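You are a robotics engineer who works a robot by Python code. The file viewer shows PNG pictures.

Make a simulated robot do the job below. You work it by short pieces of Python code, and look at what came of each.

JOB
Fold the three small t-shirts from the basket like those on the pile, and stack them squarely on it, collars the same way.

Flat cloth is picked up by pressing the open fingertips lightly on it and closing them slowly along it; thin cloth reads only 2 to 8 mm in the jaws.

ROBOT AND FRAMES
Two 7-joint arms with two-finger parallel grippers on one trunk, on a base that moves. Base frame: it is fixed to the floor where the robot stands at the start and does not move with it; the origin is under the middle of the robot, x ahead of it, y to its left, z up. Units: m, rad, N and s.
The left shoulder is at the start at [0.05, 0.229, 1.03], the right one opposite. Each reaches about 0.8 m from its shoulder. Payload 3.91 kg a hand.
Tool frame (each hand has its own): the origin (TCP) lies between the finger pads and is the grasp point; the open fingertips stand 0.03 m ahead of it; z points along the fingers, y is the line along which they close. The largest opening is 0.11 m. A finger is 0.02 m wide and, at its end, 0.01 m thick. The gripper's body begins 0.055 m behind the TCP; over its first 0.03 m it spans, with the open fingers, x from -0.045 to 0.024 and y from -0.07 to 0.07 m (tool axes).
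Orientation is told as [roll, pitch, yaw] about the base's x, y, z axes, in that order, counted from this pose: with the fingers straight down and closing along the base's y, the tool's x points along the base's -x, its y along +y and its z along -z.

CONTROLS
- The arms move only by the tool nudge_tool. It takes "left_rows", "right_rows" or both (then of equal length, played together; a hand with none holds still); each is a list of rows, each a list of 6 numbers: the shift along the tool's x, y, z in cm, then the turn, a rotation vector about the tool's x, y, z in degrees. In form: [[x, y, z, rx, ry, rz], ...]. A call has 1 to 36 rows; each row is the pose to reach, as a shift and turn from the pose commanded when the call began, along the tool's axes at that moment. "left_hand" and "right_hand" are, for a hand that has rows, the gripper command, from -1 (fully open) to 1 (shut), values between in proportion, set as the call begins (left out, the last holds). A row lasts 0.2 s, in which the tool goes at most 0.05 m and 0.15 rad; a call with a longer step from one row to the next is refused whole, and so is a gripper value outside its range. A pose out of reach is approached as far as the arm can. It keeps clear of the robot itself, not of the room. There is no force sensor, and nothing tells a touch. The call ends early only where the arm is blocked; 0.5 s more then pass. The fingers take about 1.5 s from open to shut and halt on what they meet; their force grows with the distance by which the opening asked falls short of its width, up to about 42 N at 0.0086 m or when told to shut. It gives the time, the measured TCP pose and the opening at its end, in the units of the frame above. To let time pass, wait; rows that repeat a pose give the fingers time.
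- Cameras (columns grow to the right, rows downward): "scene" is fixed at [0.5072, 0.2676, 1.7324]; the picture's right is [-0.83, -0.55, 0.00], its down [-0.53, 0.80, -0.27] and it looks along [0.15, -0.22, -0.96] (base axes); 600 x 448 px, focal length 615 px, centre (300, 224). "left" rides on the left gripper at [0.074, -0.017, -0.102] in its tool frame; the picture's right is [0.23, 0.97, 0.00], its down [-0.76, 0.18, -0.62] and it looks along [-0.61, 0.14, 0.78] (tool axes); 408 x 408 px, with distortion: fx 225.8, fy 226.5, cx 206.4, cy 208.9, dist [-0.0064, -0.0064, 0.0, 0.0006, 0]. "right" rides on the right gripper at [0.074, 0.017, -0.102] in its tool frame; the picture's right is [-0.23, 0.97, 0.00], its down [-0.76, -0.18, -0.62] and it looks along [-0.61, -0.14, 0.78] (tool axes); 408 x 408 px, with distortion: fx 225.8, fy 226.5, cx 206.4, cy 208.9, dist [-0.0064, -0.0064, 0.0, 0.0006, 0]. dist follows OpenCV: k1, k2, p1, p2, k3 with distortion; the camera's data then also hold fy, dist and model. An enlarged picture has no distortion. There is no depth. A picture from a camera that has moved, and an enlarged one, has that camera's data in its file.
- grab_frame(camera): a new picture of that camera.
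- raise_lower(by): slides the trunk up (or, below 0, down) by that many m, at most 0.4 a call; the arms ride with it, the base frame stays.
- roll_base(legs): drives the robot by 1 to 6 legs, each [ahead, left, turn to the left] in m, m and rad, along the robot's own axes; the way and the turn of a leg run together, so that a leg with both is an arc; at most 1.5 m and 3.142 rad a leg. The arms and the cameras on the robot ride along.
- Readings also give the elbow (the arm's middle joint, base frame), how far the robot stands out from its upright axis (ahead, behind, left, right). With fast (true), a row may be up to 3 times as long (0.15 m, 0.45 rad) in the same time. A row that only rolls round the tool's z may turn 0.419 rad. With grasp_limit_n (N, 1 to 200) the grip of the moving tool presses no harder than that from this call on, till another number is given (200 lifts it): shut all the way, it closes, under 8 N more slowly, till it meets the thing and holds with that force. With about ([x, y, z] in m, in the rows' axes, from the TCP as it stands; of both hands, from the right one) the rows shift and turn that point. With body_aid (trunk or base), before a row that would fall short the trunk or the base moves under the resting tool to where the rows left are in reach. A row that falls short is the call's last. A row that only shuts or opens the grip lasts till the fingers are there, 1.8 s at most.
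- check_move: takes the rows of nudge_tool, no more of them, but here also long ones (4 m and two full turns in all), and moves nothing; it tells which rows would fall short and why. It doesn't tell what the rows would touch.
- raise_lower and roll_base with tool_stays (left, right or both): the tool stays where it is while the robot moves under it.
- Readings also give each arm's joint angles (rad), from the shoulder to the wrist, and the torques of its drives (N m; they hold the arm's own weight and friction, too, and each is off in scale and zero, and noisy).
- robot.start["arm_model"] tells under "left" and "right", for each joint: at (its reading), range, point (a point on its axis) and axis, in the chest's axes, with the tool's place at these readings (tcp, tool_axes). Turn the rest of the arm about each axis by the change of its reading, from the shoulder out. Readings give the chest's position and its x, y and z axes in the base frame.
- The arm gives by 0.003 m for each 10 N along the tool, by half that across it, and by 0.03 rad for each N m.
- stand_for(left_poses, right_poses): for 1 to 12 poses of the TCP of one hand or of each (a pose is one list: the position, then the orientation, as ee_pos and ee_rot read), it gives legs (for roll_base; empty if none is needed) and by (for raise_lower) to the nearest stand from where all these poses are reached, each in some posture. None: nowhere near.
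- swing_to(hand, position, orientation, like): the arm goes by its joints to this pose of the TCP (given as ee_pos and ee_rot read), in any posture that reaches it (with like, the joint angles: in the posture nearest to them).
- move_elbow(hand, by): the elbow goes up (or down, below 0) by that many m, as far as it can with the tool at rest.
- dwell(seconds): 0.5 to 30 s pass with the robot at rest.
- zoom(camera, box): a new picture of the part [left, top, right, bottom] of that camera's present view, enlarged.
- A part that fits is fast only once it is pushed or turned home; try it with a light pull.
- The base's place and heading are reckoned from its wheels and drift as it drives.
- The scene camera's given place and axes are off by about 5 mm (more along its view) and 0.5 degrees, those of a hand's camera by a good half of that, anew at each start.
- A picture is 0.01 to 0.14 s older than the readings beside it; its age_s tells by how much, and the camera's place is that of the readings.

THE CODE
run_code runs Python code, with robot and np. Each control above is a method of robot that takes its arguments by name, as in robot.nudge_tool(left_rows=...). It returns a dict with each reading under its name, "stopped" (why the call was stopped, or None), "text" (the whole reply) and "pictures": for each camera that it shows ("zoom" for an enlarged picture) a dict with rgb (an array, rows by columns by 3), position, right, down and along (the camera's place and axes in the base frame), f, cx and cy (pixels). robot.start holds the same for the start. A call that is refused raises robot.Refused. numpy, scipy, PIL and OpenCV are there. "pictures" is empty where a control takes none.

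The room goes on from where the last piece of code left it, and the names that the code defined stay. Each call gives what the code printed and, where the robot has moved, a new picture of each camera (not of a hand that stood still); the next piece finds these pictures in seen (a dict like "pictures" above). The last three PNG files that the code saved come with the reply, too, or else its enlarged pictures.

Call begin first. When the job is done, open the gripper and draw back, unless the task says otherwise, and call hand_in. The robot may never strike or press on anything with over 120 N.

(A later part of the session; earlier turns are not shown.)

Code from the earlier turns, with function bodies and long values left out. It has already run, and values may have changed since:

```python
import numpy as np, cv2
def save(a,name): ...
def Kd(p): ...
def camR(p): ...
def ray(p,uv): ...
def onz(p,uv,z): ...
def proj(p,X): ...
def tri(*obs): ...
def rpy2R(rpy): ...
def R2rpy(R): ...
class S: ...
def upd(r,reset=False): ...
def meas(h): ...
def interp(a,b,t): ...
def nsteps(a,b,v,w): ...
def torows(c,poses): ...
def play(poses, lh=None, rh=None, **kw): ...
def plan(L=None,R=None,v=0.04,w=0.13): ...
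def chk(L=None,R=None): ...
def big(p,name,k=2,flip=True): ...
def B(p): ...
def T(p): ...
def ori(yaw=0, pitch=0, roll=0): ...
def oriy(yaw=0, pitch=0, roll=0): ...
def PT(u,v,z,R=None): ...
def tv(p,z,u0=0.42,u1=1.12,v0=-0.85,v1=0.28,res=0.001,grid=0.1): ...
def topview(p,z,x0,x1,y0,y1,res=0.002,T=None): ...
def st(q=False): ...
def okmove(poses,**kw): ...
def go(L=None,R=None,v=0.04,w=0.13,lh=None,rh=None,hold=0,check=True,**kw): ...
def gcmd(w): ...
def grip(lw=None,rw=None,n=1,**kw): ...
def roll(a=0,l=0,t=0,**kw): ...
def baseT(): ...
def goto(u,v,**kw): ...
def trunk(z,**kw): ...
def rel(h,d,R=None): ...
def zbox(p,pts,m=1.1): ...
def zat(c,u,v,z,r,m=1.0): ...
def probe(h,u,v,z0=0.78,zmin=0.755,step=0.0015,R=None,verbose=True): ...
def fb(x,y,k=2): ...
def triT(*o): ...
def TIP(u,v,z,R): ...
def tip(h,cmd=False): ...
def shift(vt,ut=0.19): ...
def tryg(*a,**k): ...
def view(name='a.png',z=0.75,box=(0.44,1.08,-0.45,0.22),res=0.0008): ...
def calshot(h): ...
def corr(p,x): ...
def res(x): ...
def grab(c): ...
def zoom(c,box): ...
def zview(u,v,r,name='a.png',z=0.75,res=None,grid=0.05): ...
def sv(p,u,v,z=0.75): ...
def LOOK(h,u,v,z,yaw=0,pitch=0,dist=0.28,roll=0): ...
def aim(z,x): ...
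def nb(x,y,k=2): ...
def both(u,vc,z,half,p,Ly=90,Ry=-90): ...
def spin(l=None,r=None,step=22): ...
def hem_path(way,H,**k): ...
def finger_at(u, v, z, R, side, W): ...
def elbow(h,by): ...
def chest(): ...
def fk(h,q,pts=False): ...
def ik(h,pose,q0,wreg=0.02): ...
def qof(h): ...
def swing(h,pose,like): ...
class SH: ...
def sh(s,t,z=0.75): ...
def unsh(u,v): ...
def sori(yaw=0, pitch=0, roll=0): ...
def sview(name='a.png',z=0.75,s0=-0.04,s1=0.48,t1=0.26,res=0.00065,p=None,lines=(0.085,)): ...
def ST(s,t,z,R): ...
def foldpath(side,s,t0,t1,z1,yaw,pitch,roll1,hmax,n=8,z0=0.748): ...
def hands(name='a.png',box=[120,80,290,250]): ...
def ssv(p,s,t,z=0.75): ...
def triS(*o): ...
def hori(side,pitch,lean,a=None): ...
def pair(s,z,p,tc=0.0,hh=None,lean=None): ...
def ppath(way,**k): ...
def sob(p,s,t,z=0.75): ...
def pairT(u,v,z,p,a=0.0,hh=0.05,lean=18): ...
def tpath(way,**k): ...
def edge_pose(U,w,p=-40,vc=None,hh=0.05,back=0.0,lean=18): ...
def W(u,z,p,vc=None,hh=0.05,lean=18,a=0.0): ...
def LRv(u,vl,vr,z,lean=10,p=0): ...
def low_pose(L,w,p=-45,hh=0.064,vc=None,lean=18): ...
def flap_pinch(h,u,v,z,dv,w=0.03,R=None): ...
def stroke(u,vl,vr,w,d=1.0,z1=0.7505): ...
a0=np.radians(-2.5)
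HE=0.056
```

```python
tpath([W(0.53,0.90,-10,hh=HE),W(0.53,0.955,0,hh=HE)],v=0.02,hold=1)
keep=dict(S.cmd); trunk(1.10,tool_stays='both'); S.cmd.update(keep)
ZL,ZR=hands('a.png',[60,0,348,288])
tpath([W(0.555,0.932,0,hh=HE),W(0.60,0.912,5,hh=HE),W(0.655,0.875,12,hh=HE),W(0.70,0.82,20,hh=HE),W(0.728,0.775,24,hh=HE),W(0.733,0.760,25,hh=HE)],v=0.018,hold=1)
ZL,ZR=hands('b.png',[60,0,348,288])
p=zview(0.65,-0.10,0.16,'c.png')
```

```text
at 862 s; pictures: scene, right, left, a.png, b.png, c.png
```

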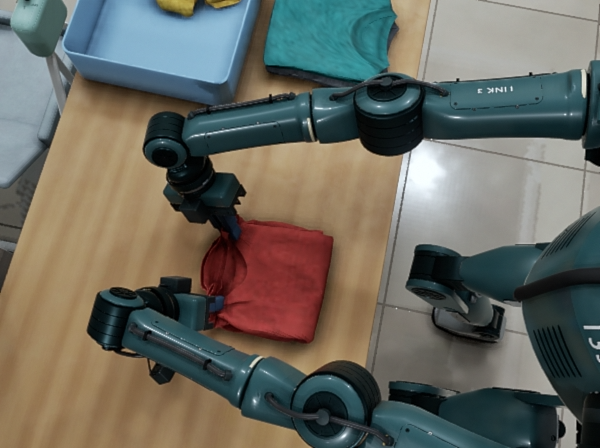

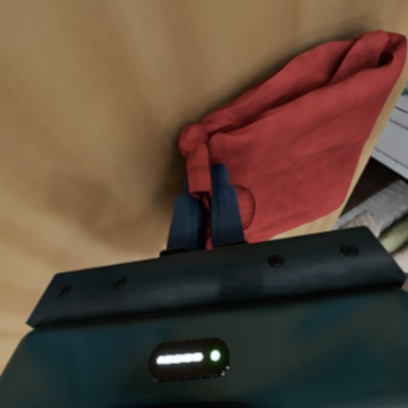

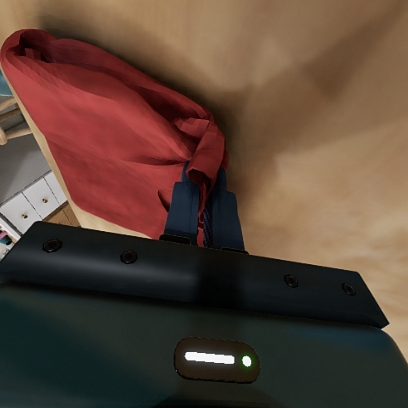

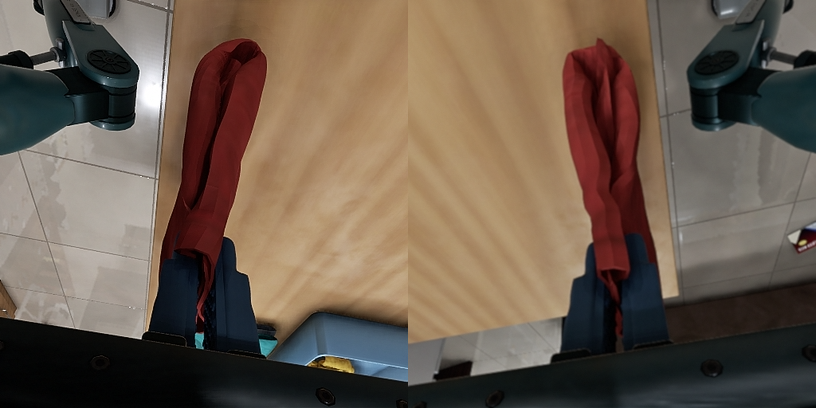

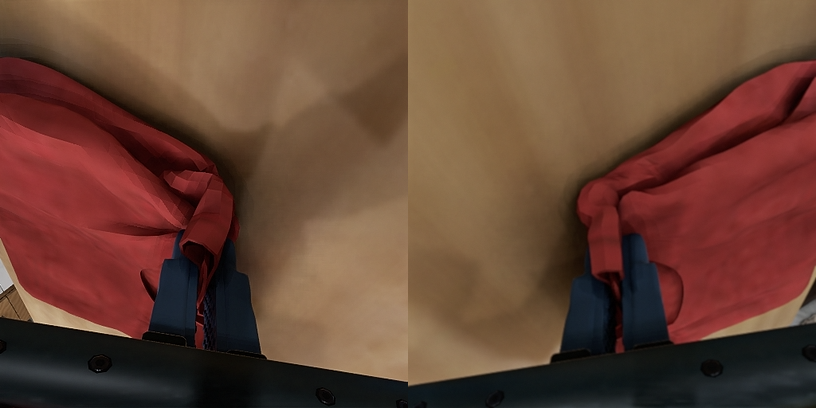

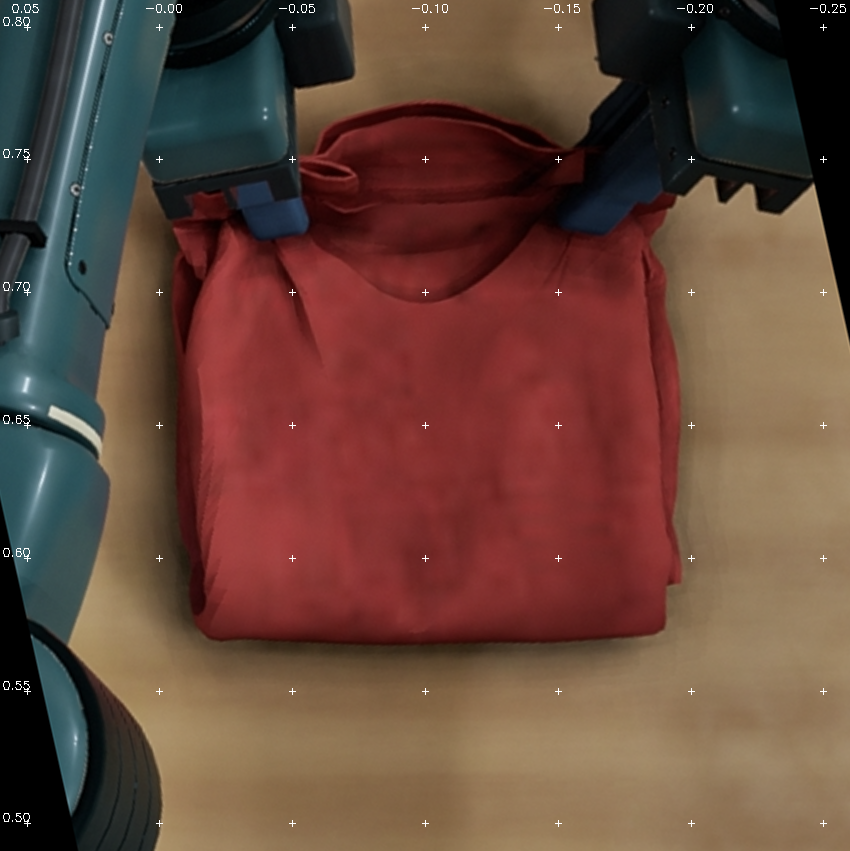

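```python
grip(0.022,0.022,n=3,grasp_limit_n=200)
tpath([W(0.752,0.768,18,hh=HE),W(0.79,0.774,2,hh=HE),W(0.80,0.778,0,hh=HE),W(0.80,0.82,0,hh=HE)],v=0.012)
tpath([W(0.70,0.86,0,hh=0.17)],v=0.045)
p=zview(0.67,-0.10,0.16,'c.png')
ZL,ZR=hands('a.png',[60,30,350,320])
```

```text
at 867 s; pictures: scene, right, left, c.png, a.png
```

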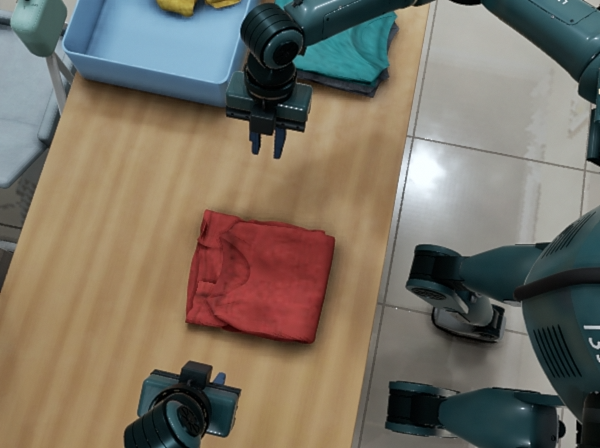

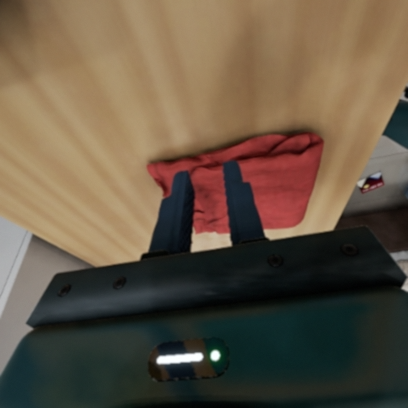

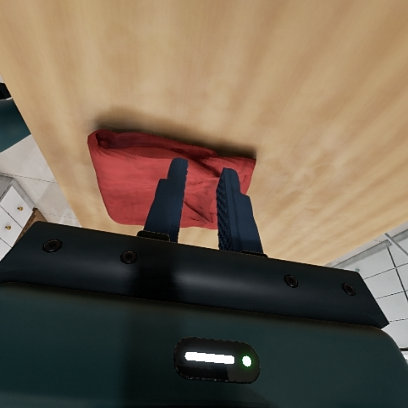

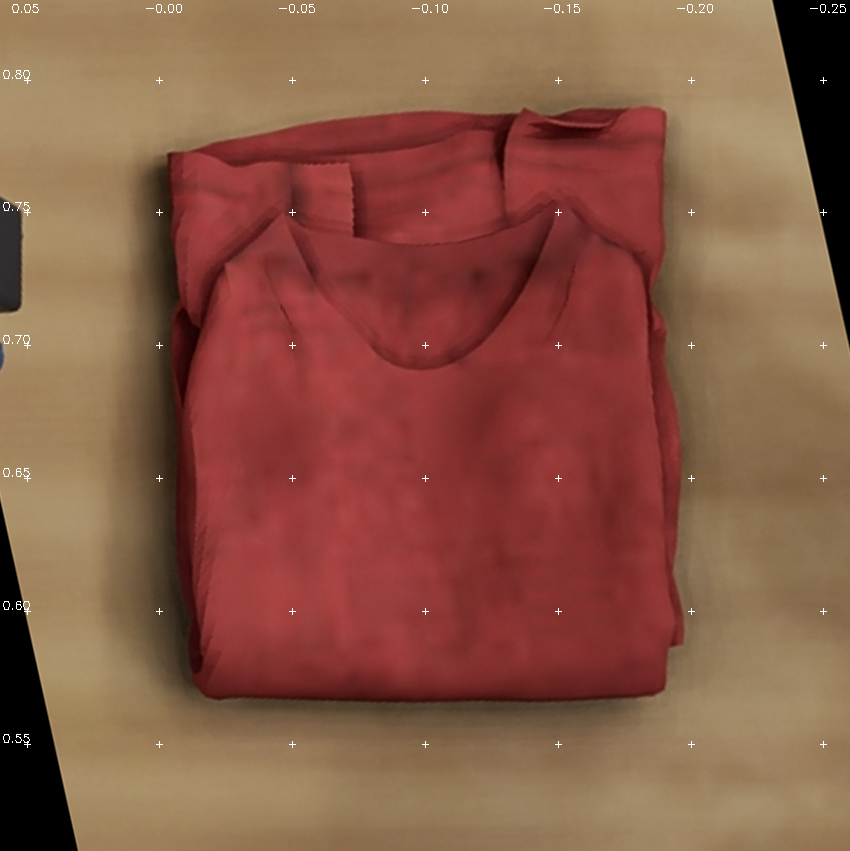

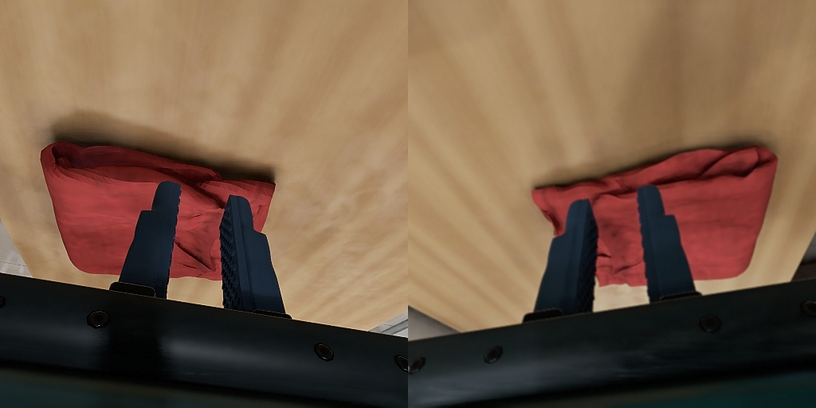

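```python
tpath([W(0.765,0.80,8,hh=0.075)],v=0.045,lh=gcmd(0.05),rh=gcmd(0.05),hold=2)
ZL=zoom('left',[90,60,270,240]); ZR=zoom('right',[140,60,320,240])
save(cv2.resize(np.hstack([ZL['rgb'],ZR['rgb']]),None,fx=2,fy=2,interpolation=cv2.INTER_CUBIC),'a.png')
```

```text
at 868 s; pictures: scene, right, left, a.png
```

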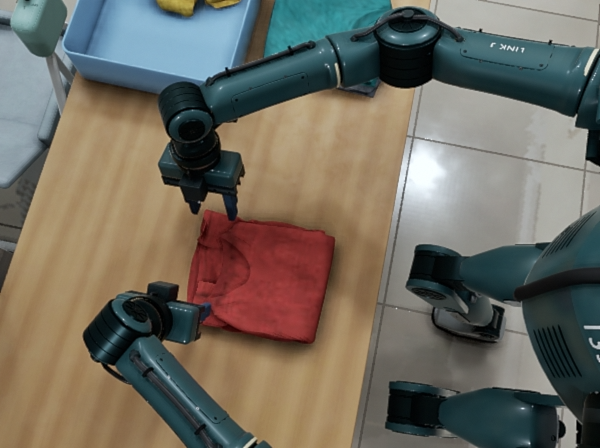

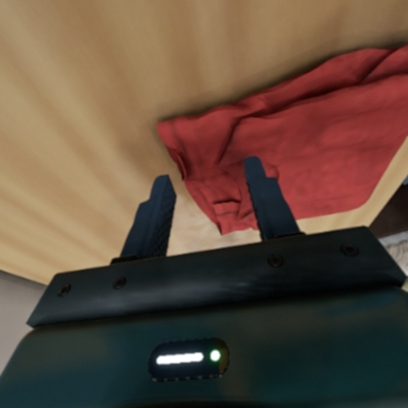

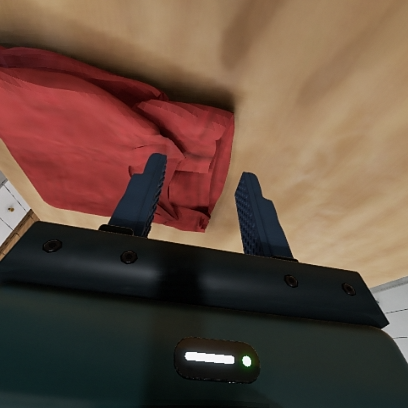

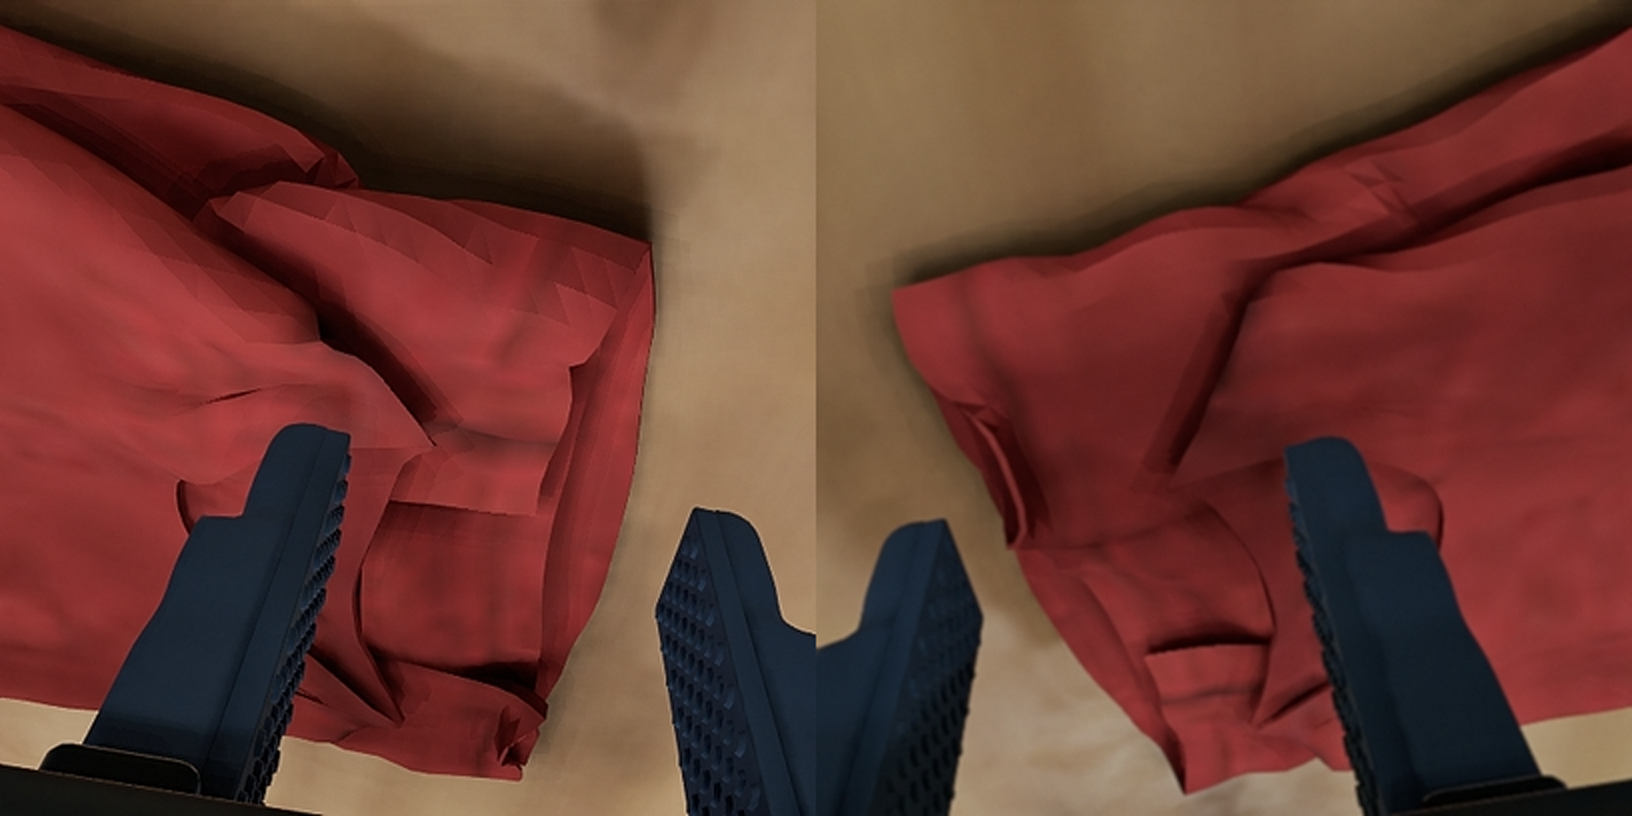

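```python
def hb(x,y): return (ZL,(x/2,y/2)) if x<816 else (ZR,((x-816)/2,y/2))
def sc(x,y,u0=0.67,v0=-0.10,r=0.16,P=None): 
    res=2*r/850; return sv(p if P is None else P,u0+r-y*res,v0+r-x*res)
print('Ltip',triT(hb(435,447),hb(1253,725)))
print('Rtip',triT(hb(403,722),hb(1170,482)))
print('Lsh',triT(hb(320,340),sc(226,264)))
print('Rsh',triT(hb(1265,275),sc(644,262)))
print('Lflap corner',triT(hb(538,515),hb(1147,655)))
print('Lhem',triT(hb(652,243),sc(168,153)))
print('Rhem',triT(hb(892,290),sc(666,110)))
```

```text
Ltip (array([ 0.7466, -0.046 ,  0.7684]), [0.0004, 0.0004])
Rtip (array([ 0.7519, -0.1431,  0.7681]), [0.0004, 0.0004])
Lsh (array([ 0.7265, -0.0227,  0.7774]), [0.0003, 0.0003])
Rsh (array([ 0.7289, -0.1787,  0.7649]), [0.0, 0.0])
Lflap corner (array([ 0.7682, -0.0705,  0.7535]), [0.0002, 0.0002])
Lhem (array([ 0.7711, -0.0028,  0.7567]), [0.0001, 0.0001])
Rhem (array([ 0.7878, -0.1899,  0.7532]), [0.0001, 0.0001])
at 868 s; pictures: none, as the robot has not moved
```

```python
VCc=-0.096; HE=0.055
tpath([W(0.738,0.79,10,hh=HE)],v=0.03,lh=gcmd(0.042),rh=gcmd(0.042),hold=1)
tpath([W(0.738,0.7625,10,hh=HE)],v=0.008,hold=1)
ZL,ZR=hands('a.png',[110,90,290,270])
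tpath([W(0.728,0.7625,10,hh=HE)],v=0.003,lh=1,rh=1,hold=3,grasp_limit_n=20)
tpath([W(0.728,0.79,10,hh=HE)],v=0.01,hold=1)
ZL,ZR=hands('b.png',[70,40,340,310])
print(S.last['left_grip_width'],S.last['right_grip_width'])
```

```text
0.0024 0.002
at 873 s; pictures: scene, right, left, a.png, b.png
```

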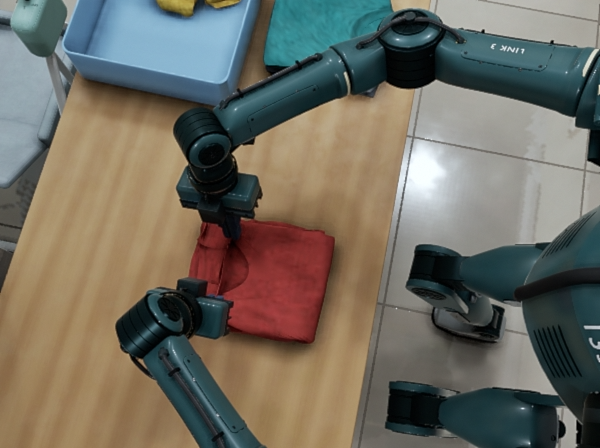

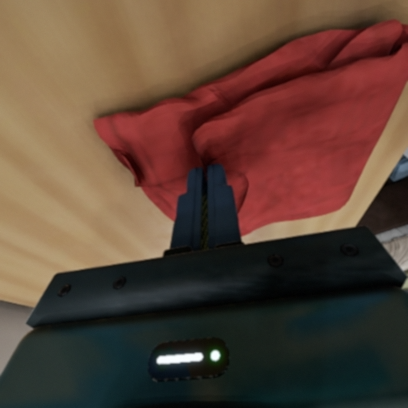

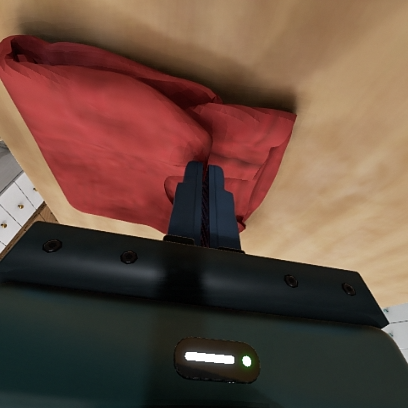

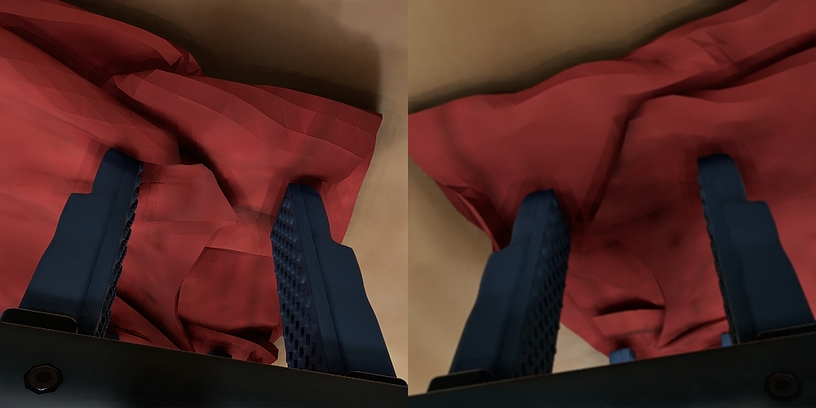

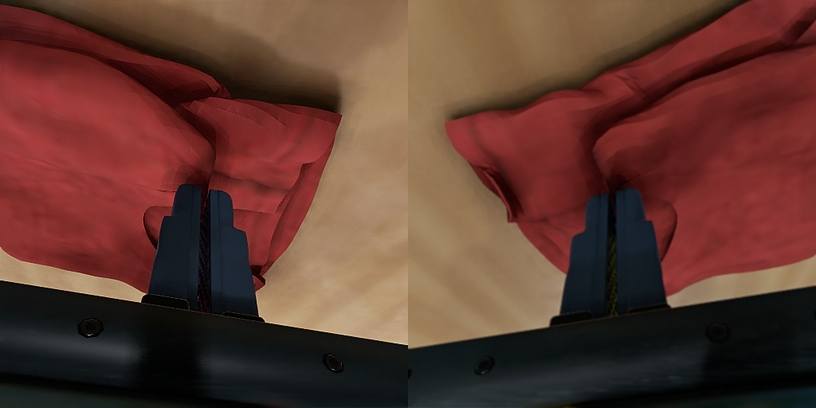

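```python
tpath([W(0.715,0.83,10,hh=HE),W(0.715,0.86,12,hh=HE)],v=0.015,hold=1)
ZL,ZR=hands('a.png',[20,0,388,368])
p=zview(0.67,-0.10,0.16,'b.png')
```

```text
at 875 s; pictures: scene, right, left, a.png, b.png
```

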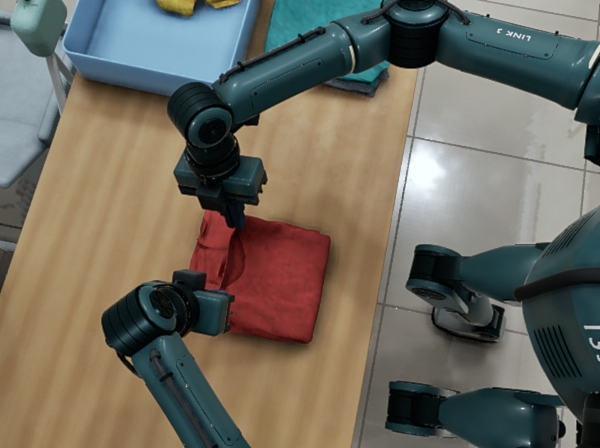

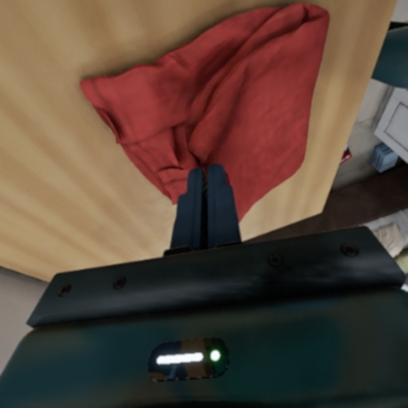

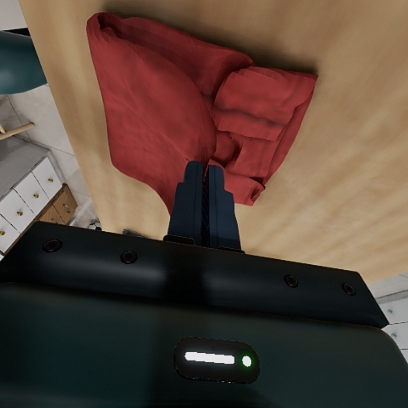

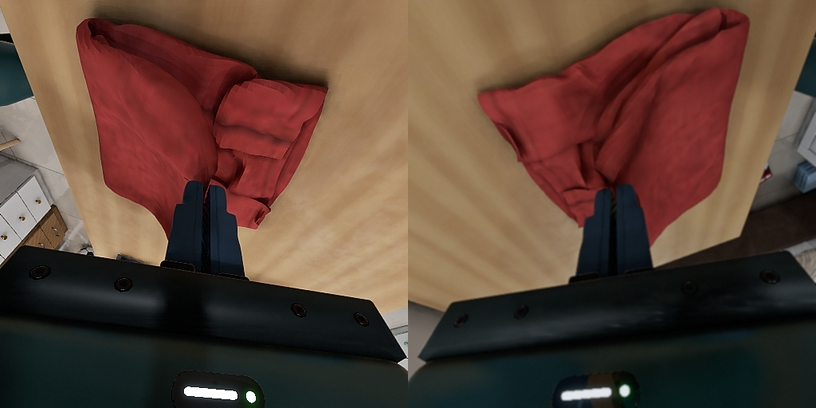

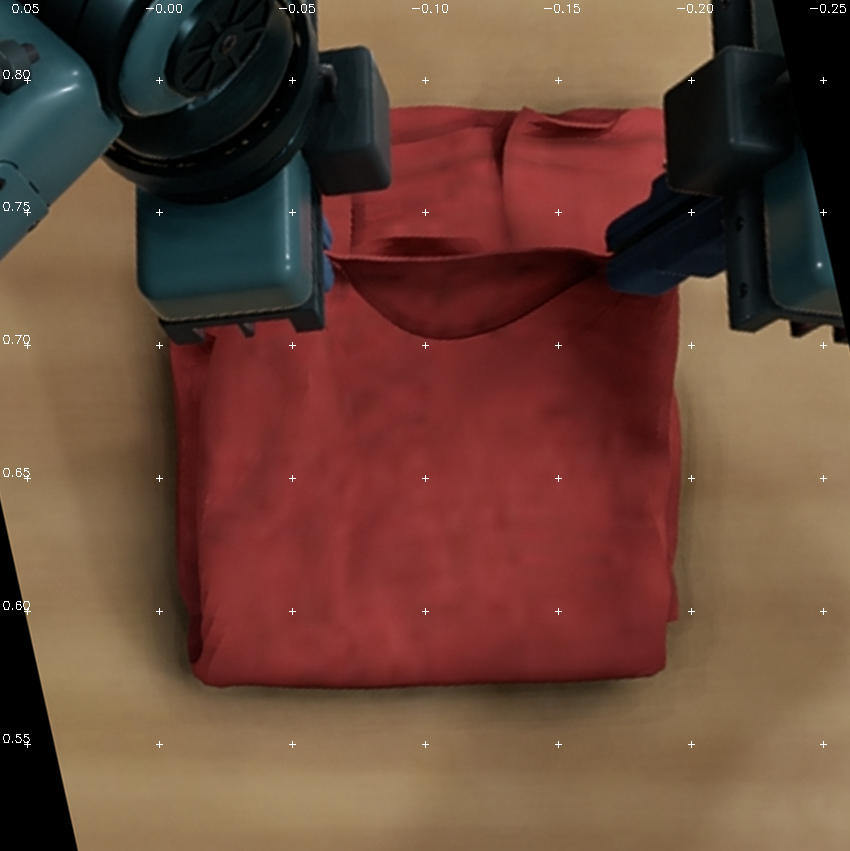

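```python
tpath([W(0.735,0.872,12,hh=HE),W(0.752,0.85,12,hh=HE),W(0.764,0.81,12,hh=HE),W(0.768,0.772,12,hh=HE)],v=0.015,hold=1)
ZL,ZR=hands('a.png',[20,0,388,368])
p=zview(0.69,-0.10,0.16,'b.png')
```

```text
at 877 s; pictures: scene, right, left, a.png, b.png
```

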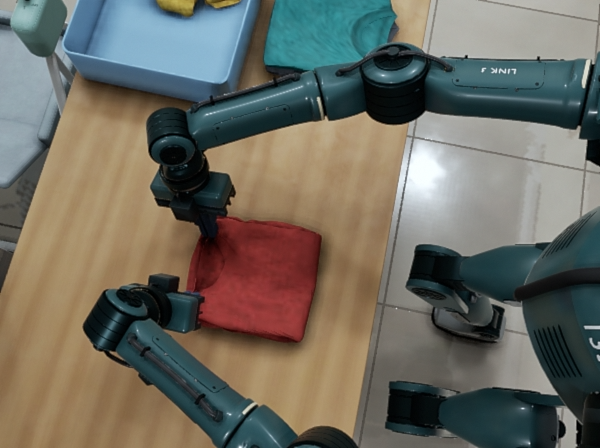

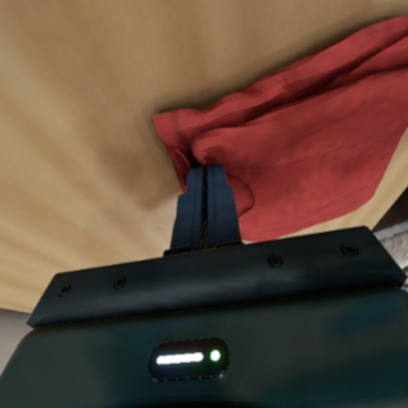

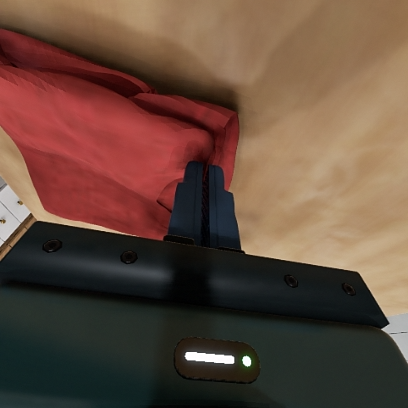

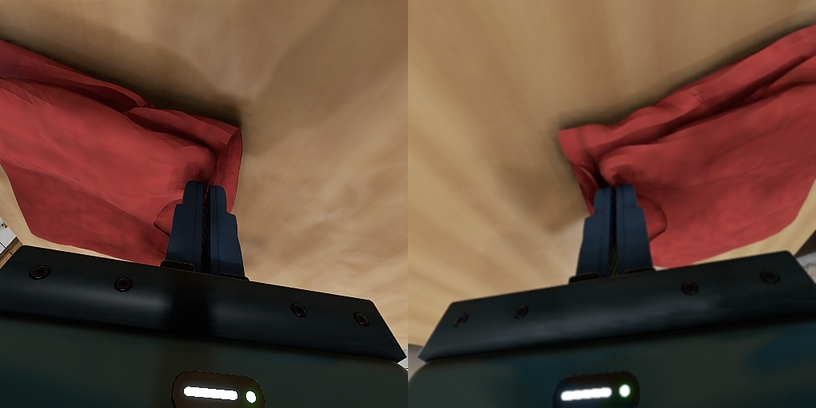

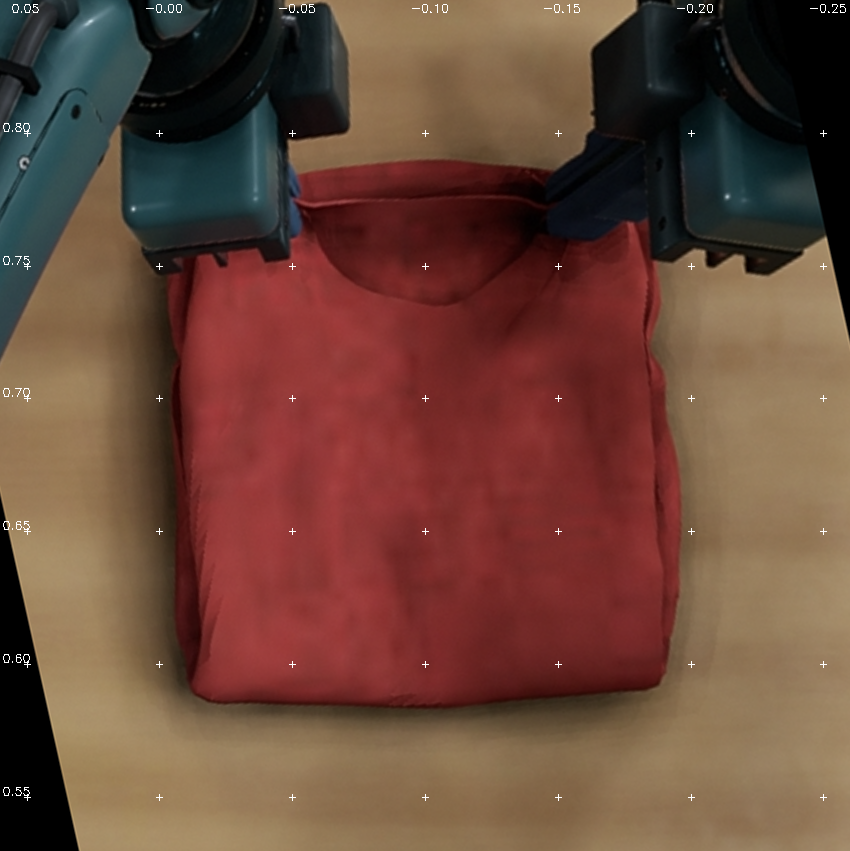

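```python
grip(0.014,0.014,n=3,grasp_limit_n=200)
tpath([W(0.785,0.773,5,hh=HE),W(0.805,0.774,-3,hh=HE),W(0.805,0.82,-3,hh=HE)],v=0.012)
tpath([W(0.70,0.86,0,hh=0.17)],v=0.045)
p=zview(0.69,-0.10,0.16,'c.png')
ZL,ZR=hands('a.png',[60,30,350,320])
```

```text
at 882 s; pictures: scene, right, left, c.png, a.png
```

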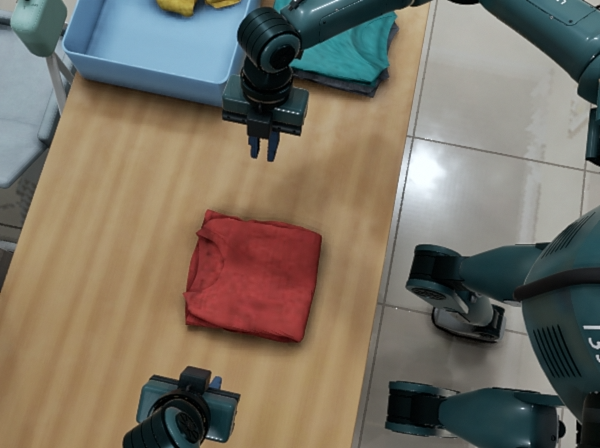

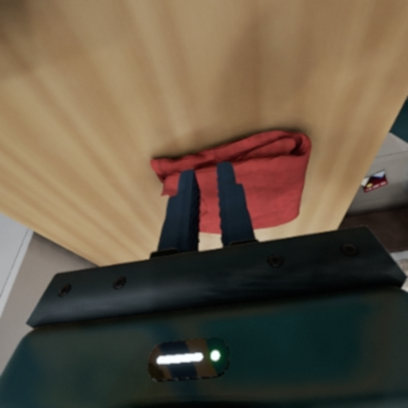

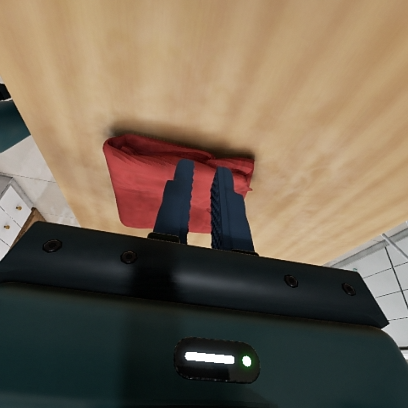

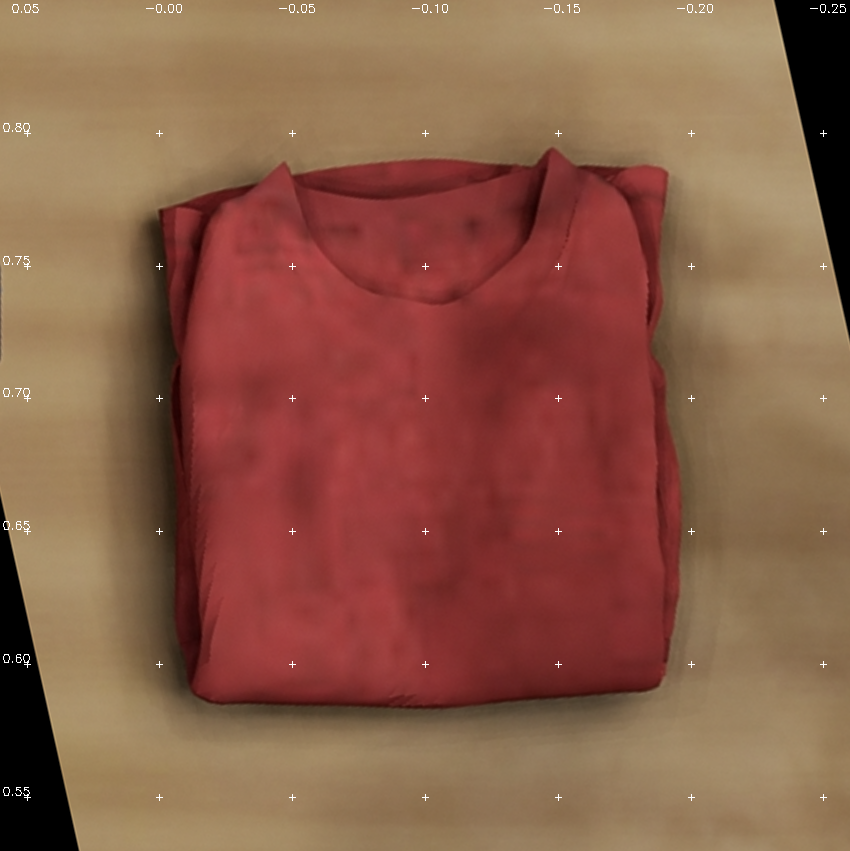

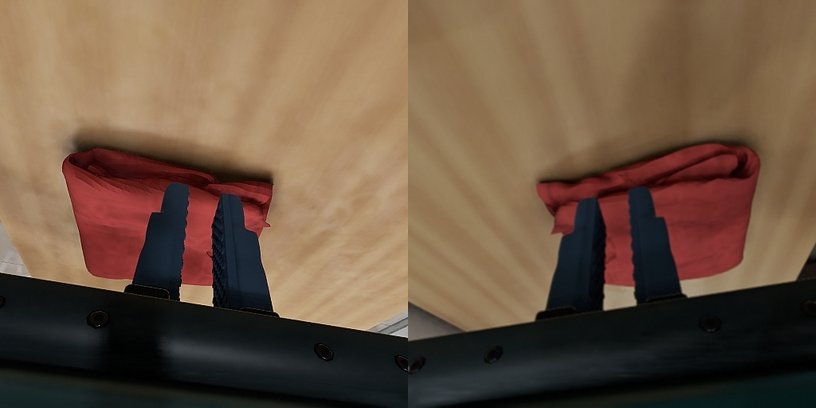

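```python
cu,cv=0.683,-0.098
go(L=TIP(cu,cv,0.81,ori(0,0)),R=TIP(0.58,-0.36,0.90,hori(-1,0,18,0)),v=0.045,w=0.14,lh=gcmd(0.105),hold=1)
go(L=TIP(cu,cv,0.7525,ori(0,0)),v=0.012,hold=1)
print(tip('left'))
go(L=[TIP(cu-0.02*k/6,cv,0.7525,ori(-31*k,0)) for k in range(1,7)],w=0.08,hold=1)
print(tip('left'))
go(L=TIP(cu-0.02,cv,0.81,ori(-186,0)),v=0.02)
go(L=[TIP(0.62,0.02,0.86,ori(-140,0)),TIP(0.60,0.09,0.87,hori(1,0,18,0))],v=0.045,w=0.14)
p=zview(0.66,-0.10,0.16,'c.png')
```

```text
[ 0.6811 -0.099   0.7537]
Traceback (most recent call last):
  File "code182", line 5, in <module>
    go(L=[TIP(cu-0.02*k/6,cv,0.7525,ori(-31*k,0)) for k in range(1,7)],w=0.08,hold=1)
    ~~^^^^^^^^^^^^^^^^^^^^^^^^^^^^^^^^^^^^^^^^^^^^^^^^^^^^^^^^^^^^^^^^^^^^^^^^^^^^^^^
RuntimeError: not moved: left hand would fall short: row 35, 36 (row 35: joint 2, 6, 7 at its end (1 is at the shoulder); short by 0.001 m and 0.489 rad; another posture of the arm reaches the last pose; with body_aid the robot looks for a place from which the rows are in reach)
at 886 s; pictures: scene, right, left
```

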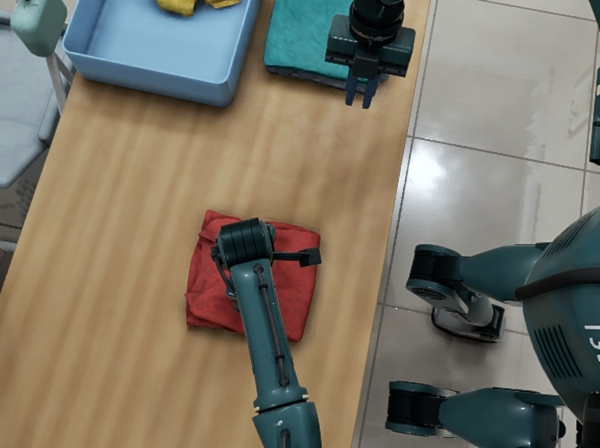

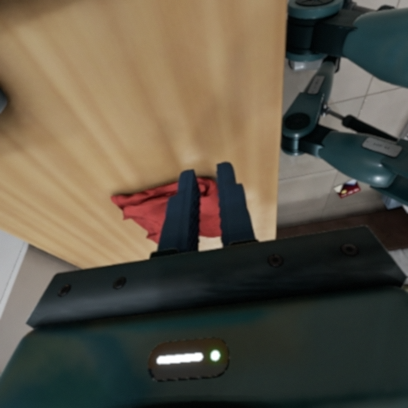

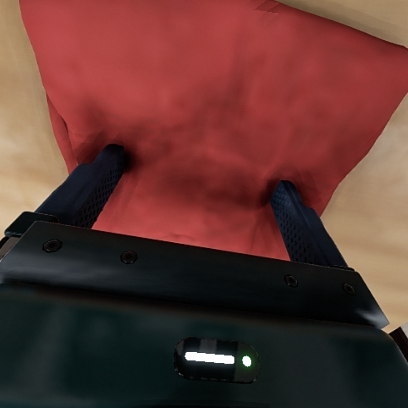

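```python
print(np.round(qof('left'),2))
go(L=[TIP(cu-0.02*k/3,cv,0.7525,ori(-31*k,0)) for k in range(1,4)],w=0.08,hold=1)
cu-=0.02
go(L=TIP(cu,cv,0.80,ori(-93,0)),v=0.02)
go(L=[TIP(cu,cv,0.81,ori(-30,0)),TIP(cu,cv,0.81,ori(30,0)),TIP(cu,cv,0.81,ori(88,0))],w=0.14,hold=1)
p=zview(0.66,-0.10,0.18,'c.png')
```

```text
[ 1.25  0.16 -1.51  1.27  1.27 -1.48  1.11]
Traceback (most recent call last):
  File "code183", line 5, in <module>
    go(L=[TIP(cu,cv,0.81,ori(-30,0)),TIP(cu,cv,0.81,ori(30,0)),TIP(cu,cv,0.81,ori(88,0))],w=0.14,hold=1)
    ~~^^^^^^^^^^^^^^^^^^^^^^^^^^^^^^^^^^^^^^^^^^^^^^^^^^^^^^^^^^^^^^^^^^^^^^^^^^^^^^^^^^^^^^^^^^^^^^^^^^
RuntimeError: not moved: left hand would fall short: row 24 (row 24: joint 7 at its end (1 is at the shoulder); short by 0.0 m and 0.506 rad; another posture of the arm reaches the last pose; with body_aid the robot looks for a place from which the rows are in reach)
at 892 s; pictures: scene, left
```

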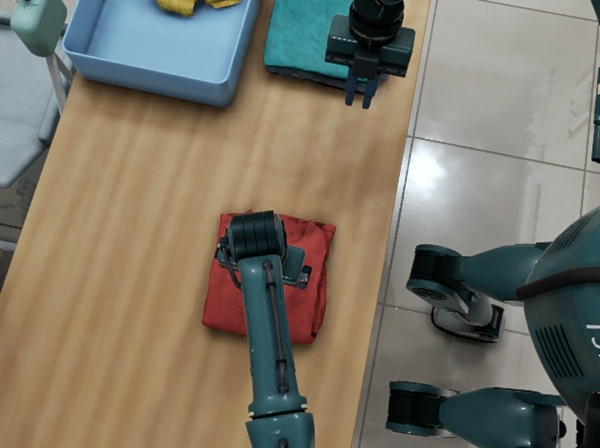

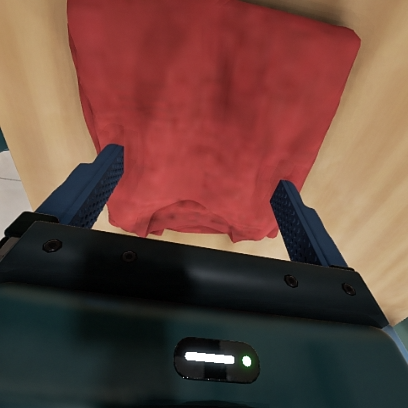

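```python
go(L=TIP(cu,cv,0.7525,ori(-93,0)),v=0.015,hold=1)
go(L=[TIP(cu,cv,0.7525,ori(y,0)) for y in (-123,-153,-181)],w=0.08,hold=1)
go(L=TIP(cu,cv,0.81,ori(-181,0)),v=0.02)
go(L=[TIP(0.62,0.02,0.86,ori(-140,0)),TIP(0.60,0.09,0.87,hori(1,0,18,0))],v=0.045,w=0.14)
p=zview(0.66,-0.10,0.16,'c.png')
```

```text
at 902 s; pictures: scene, left, c.png
```

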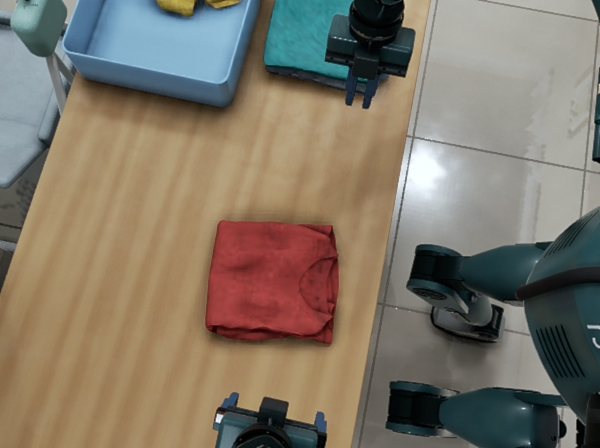

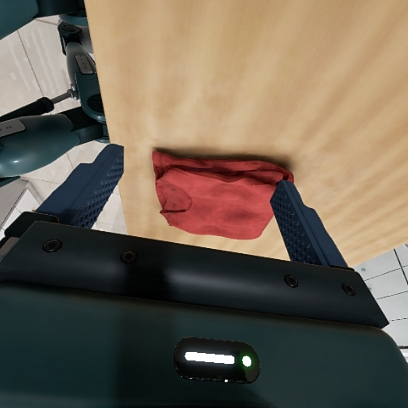

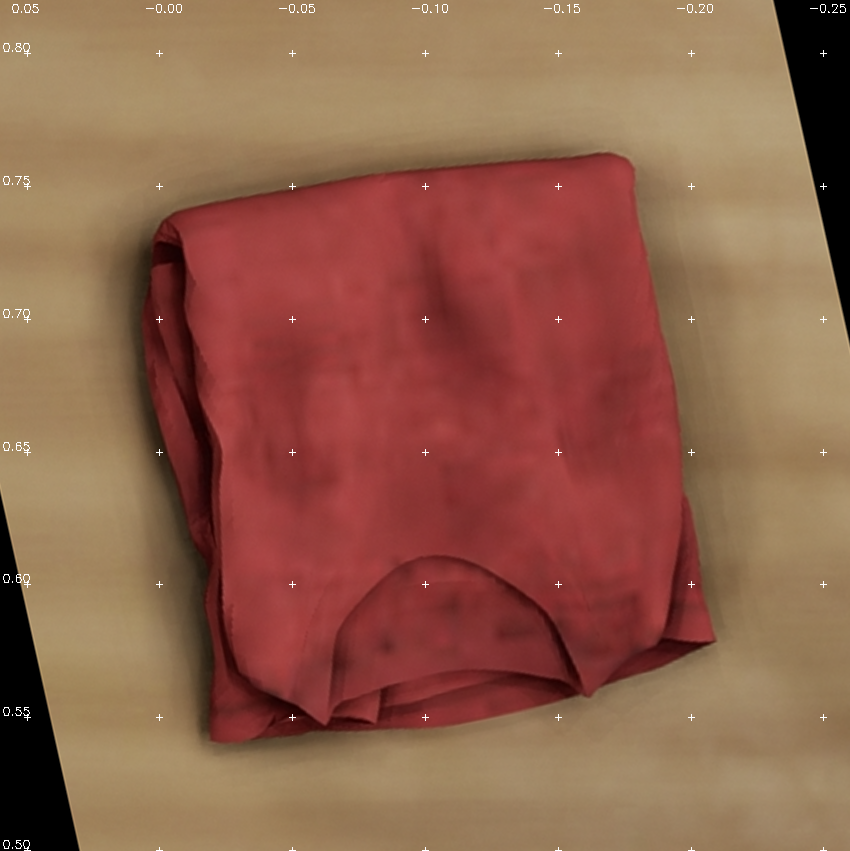

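```python
a0=np.radians(7)
tpath([(0.662,-0.100,0.81,0,a0,0.054,18)],v=0.045,w=0.14,lh=gcmd(0.09),rh=gcmd(0.09),hold=1)
tpath([(0.662,-0.100,0.755,0,a0,0.054,18)],v=0.012,hold=1)
tpath([(0.563,-0.10,0.755,0,0,0.054,18)],v=0.012,hold=1)
tpath([(0.563,-0.10,0.80,0,0,0.054,18),(0.56,-0.10,0.86,0,0,0.18,18)],v=0.04)
p=zview(0.56,-0.10,0.16,'c.png')
```

```text
at 909 s; pictures: scene, right, left, c.png
```

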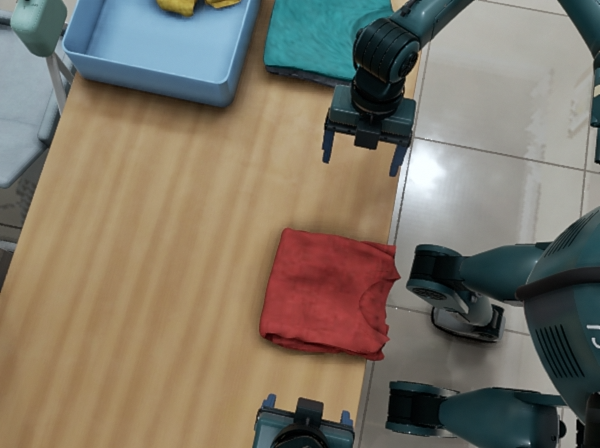

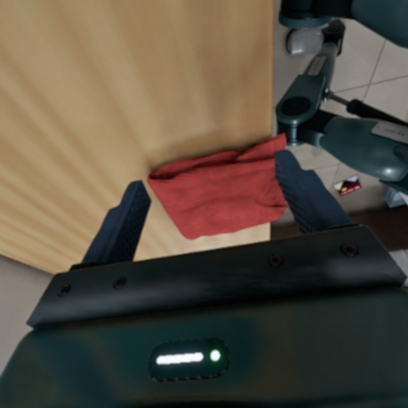

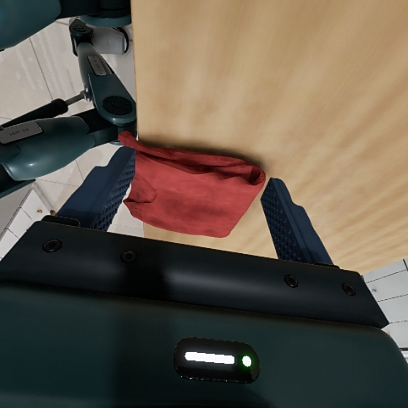

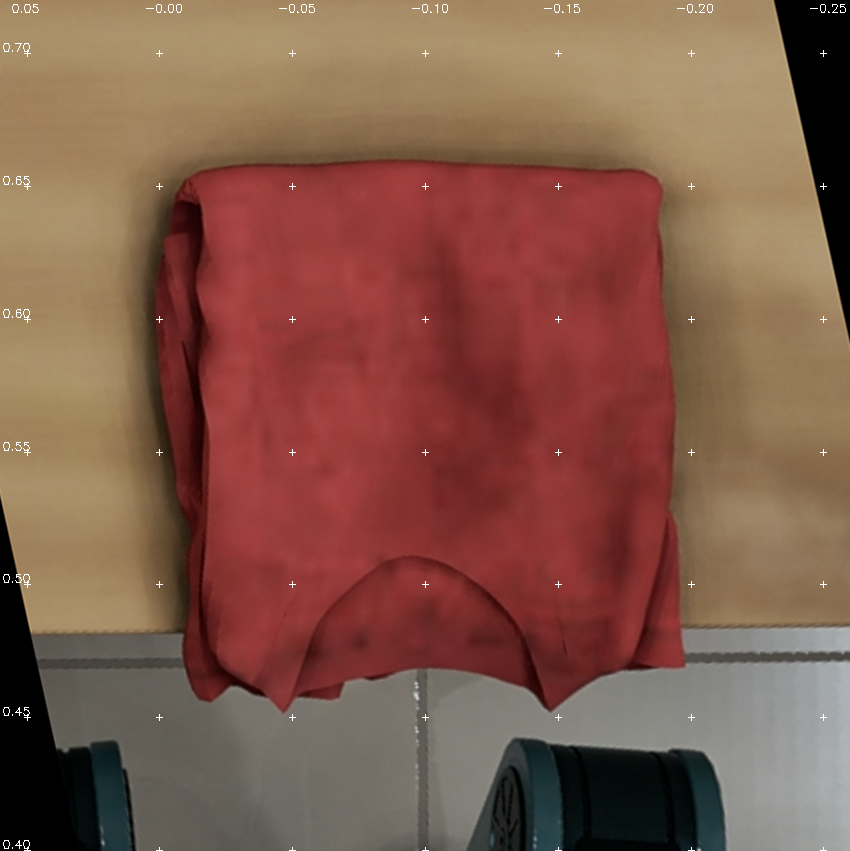

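```python
def edge_under(vc,hh,u_e=0.482):
    global VCc
    VCc=vc
    tpath([W(0.49,0.84,-15,hh=hh),low_pose((0.432,0.77),0.11,-43,hh)],v=0.04,lh=-1,rh=-1,grasp_limit_n=200)
    tpath([low_pose((0.430,0.735),0.11,-43,hh),low_pose((0.437,0.702),0.11,-43,hh),low_pose((u_e-0.006,0.701),0.11,-43,hh),low_pose((u_e-0.005,0.725),0.11,-43,hh),low_pose((u_e-0.005,0.748),0.11,-43,hh)],v=0.011,hold=1)
def edge_close(hh,L=(0.482,0.751),wend=0.007):
    for w in (0.08,0.05,0.032,0.02):
        tpath([low_pose(L,w,-43,hh)],v=0.007,lh=gcmd(w),rh=gcmd(w))
    tpath([low_pose(L,wend,-43,hh)],v=0.003,lh=1,rh=1,hold=3,grasp_limit_n=20)
    print(S.last['left_grip_width'],S.last['right_grip_width'])
trunk(1.22)
HE=0.056
edge_under(-0.0965,HE)
ZL,ZR=hands('a.png',[40,50,368,378])
```

```text
Traceback (most recent call last):
  File "code186", line 13, in <module>
    edge_under(-0.0965,HE)
    ~~~~~~~~~~^^^^^^^^^^^^
  File "code186", line 5, in edge_under
    tpath([low_pose((0.430,0.735),0.11,-43,hh),low_pose((0.437,0.702),0.11,-43,hh),low_pose((u_e-0.006,0.701),0.11,-43,hh),low_pose((u_e-0.005,0.725),0.11,-43,hh),low_pose((u_e-0.005,0.748),0.11,-43,hh)],v=0.011,hold=1)
    ~~~~~^^^^^^^^^^^^^^^^^^^^^^^^^^^^^^^^^^^^^^^^^^^^^^^^^^^^^^^^^^^^^^^^^^^^^^^^^^^^^^^^^^^^^^^^^^^^^^^^^^^^^^^^^^^^^^^^^^^^^^^^^^^^^^^^^^^^^^^^^^^^^^^^^^^^^^^^^^^^^^^^^^^^^^^^^^^^^^^^^^^^^^^^^^^^^^^^^^^^^^^^^^^^^^^^^^
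  File "code134", line 5, in tpath
    LR=[pairT(*w) for w in way]; return go([a for a,b in LR],[b for a,b in LR],**k)
                                        ~~^^^^^^^^^^^^^^^^^^^^^^^^^^^^^^^^^^^^^^^^^
RuntimeError: not moved: left hand would fall short: row 4 (row 4: the arm would meet the robot's body; short by 0.007 m and 0.0 rad; another posture of the arm reaches the last pose; with body_aid the robot looks for a place from which the rows are in reach)
right hand would fall short: row 4 (row 4: the arm would meet the robot's body; short by 0.007 m and 0.0 rad; another posture of the arm reaches the last pose; with body_aid the robot looks for a place from which the rows are in reach)
at 914 s; pictures: scene, right, left
```

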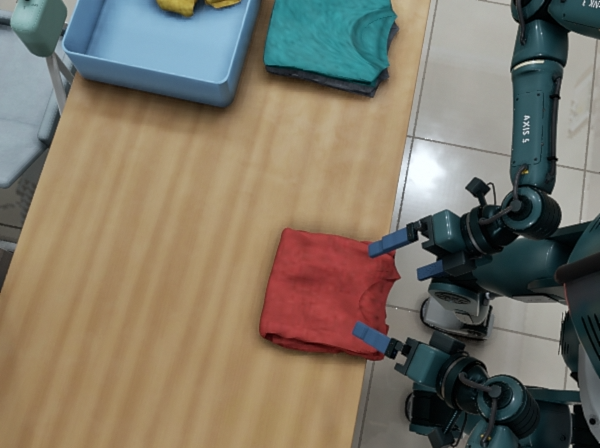

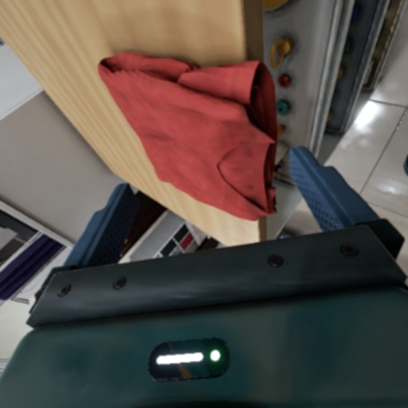

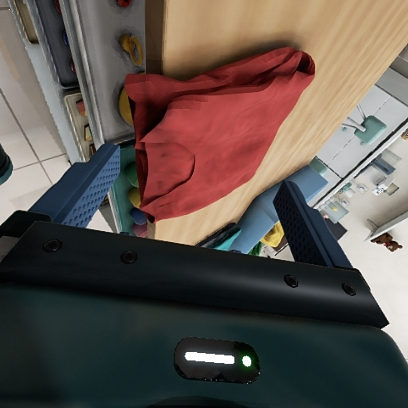

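```python
def edge_under2(hh,u_e=0.482):
    tpath([low_pose((0.435,0.735),0.11,-40,hh),low_pose((0.441,0.706),0.11,-41,hh),low_pose((u_e-0.006,0.703),0.11,-43,hh),low_pose((u_e-0.005,0.725),0.11,-43,hh),low_pose((u_e-0.005,0.748),0.11,-43,hh)],v=0.011,hold=1)
edge_under2(HE)
ZL,ZR=hands('a.png',[40,50,368,378])
```

```text
at 918 s; pictures: scene, right, left, a.png
```

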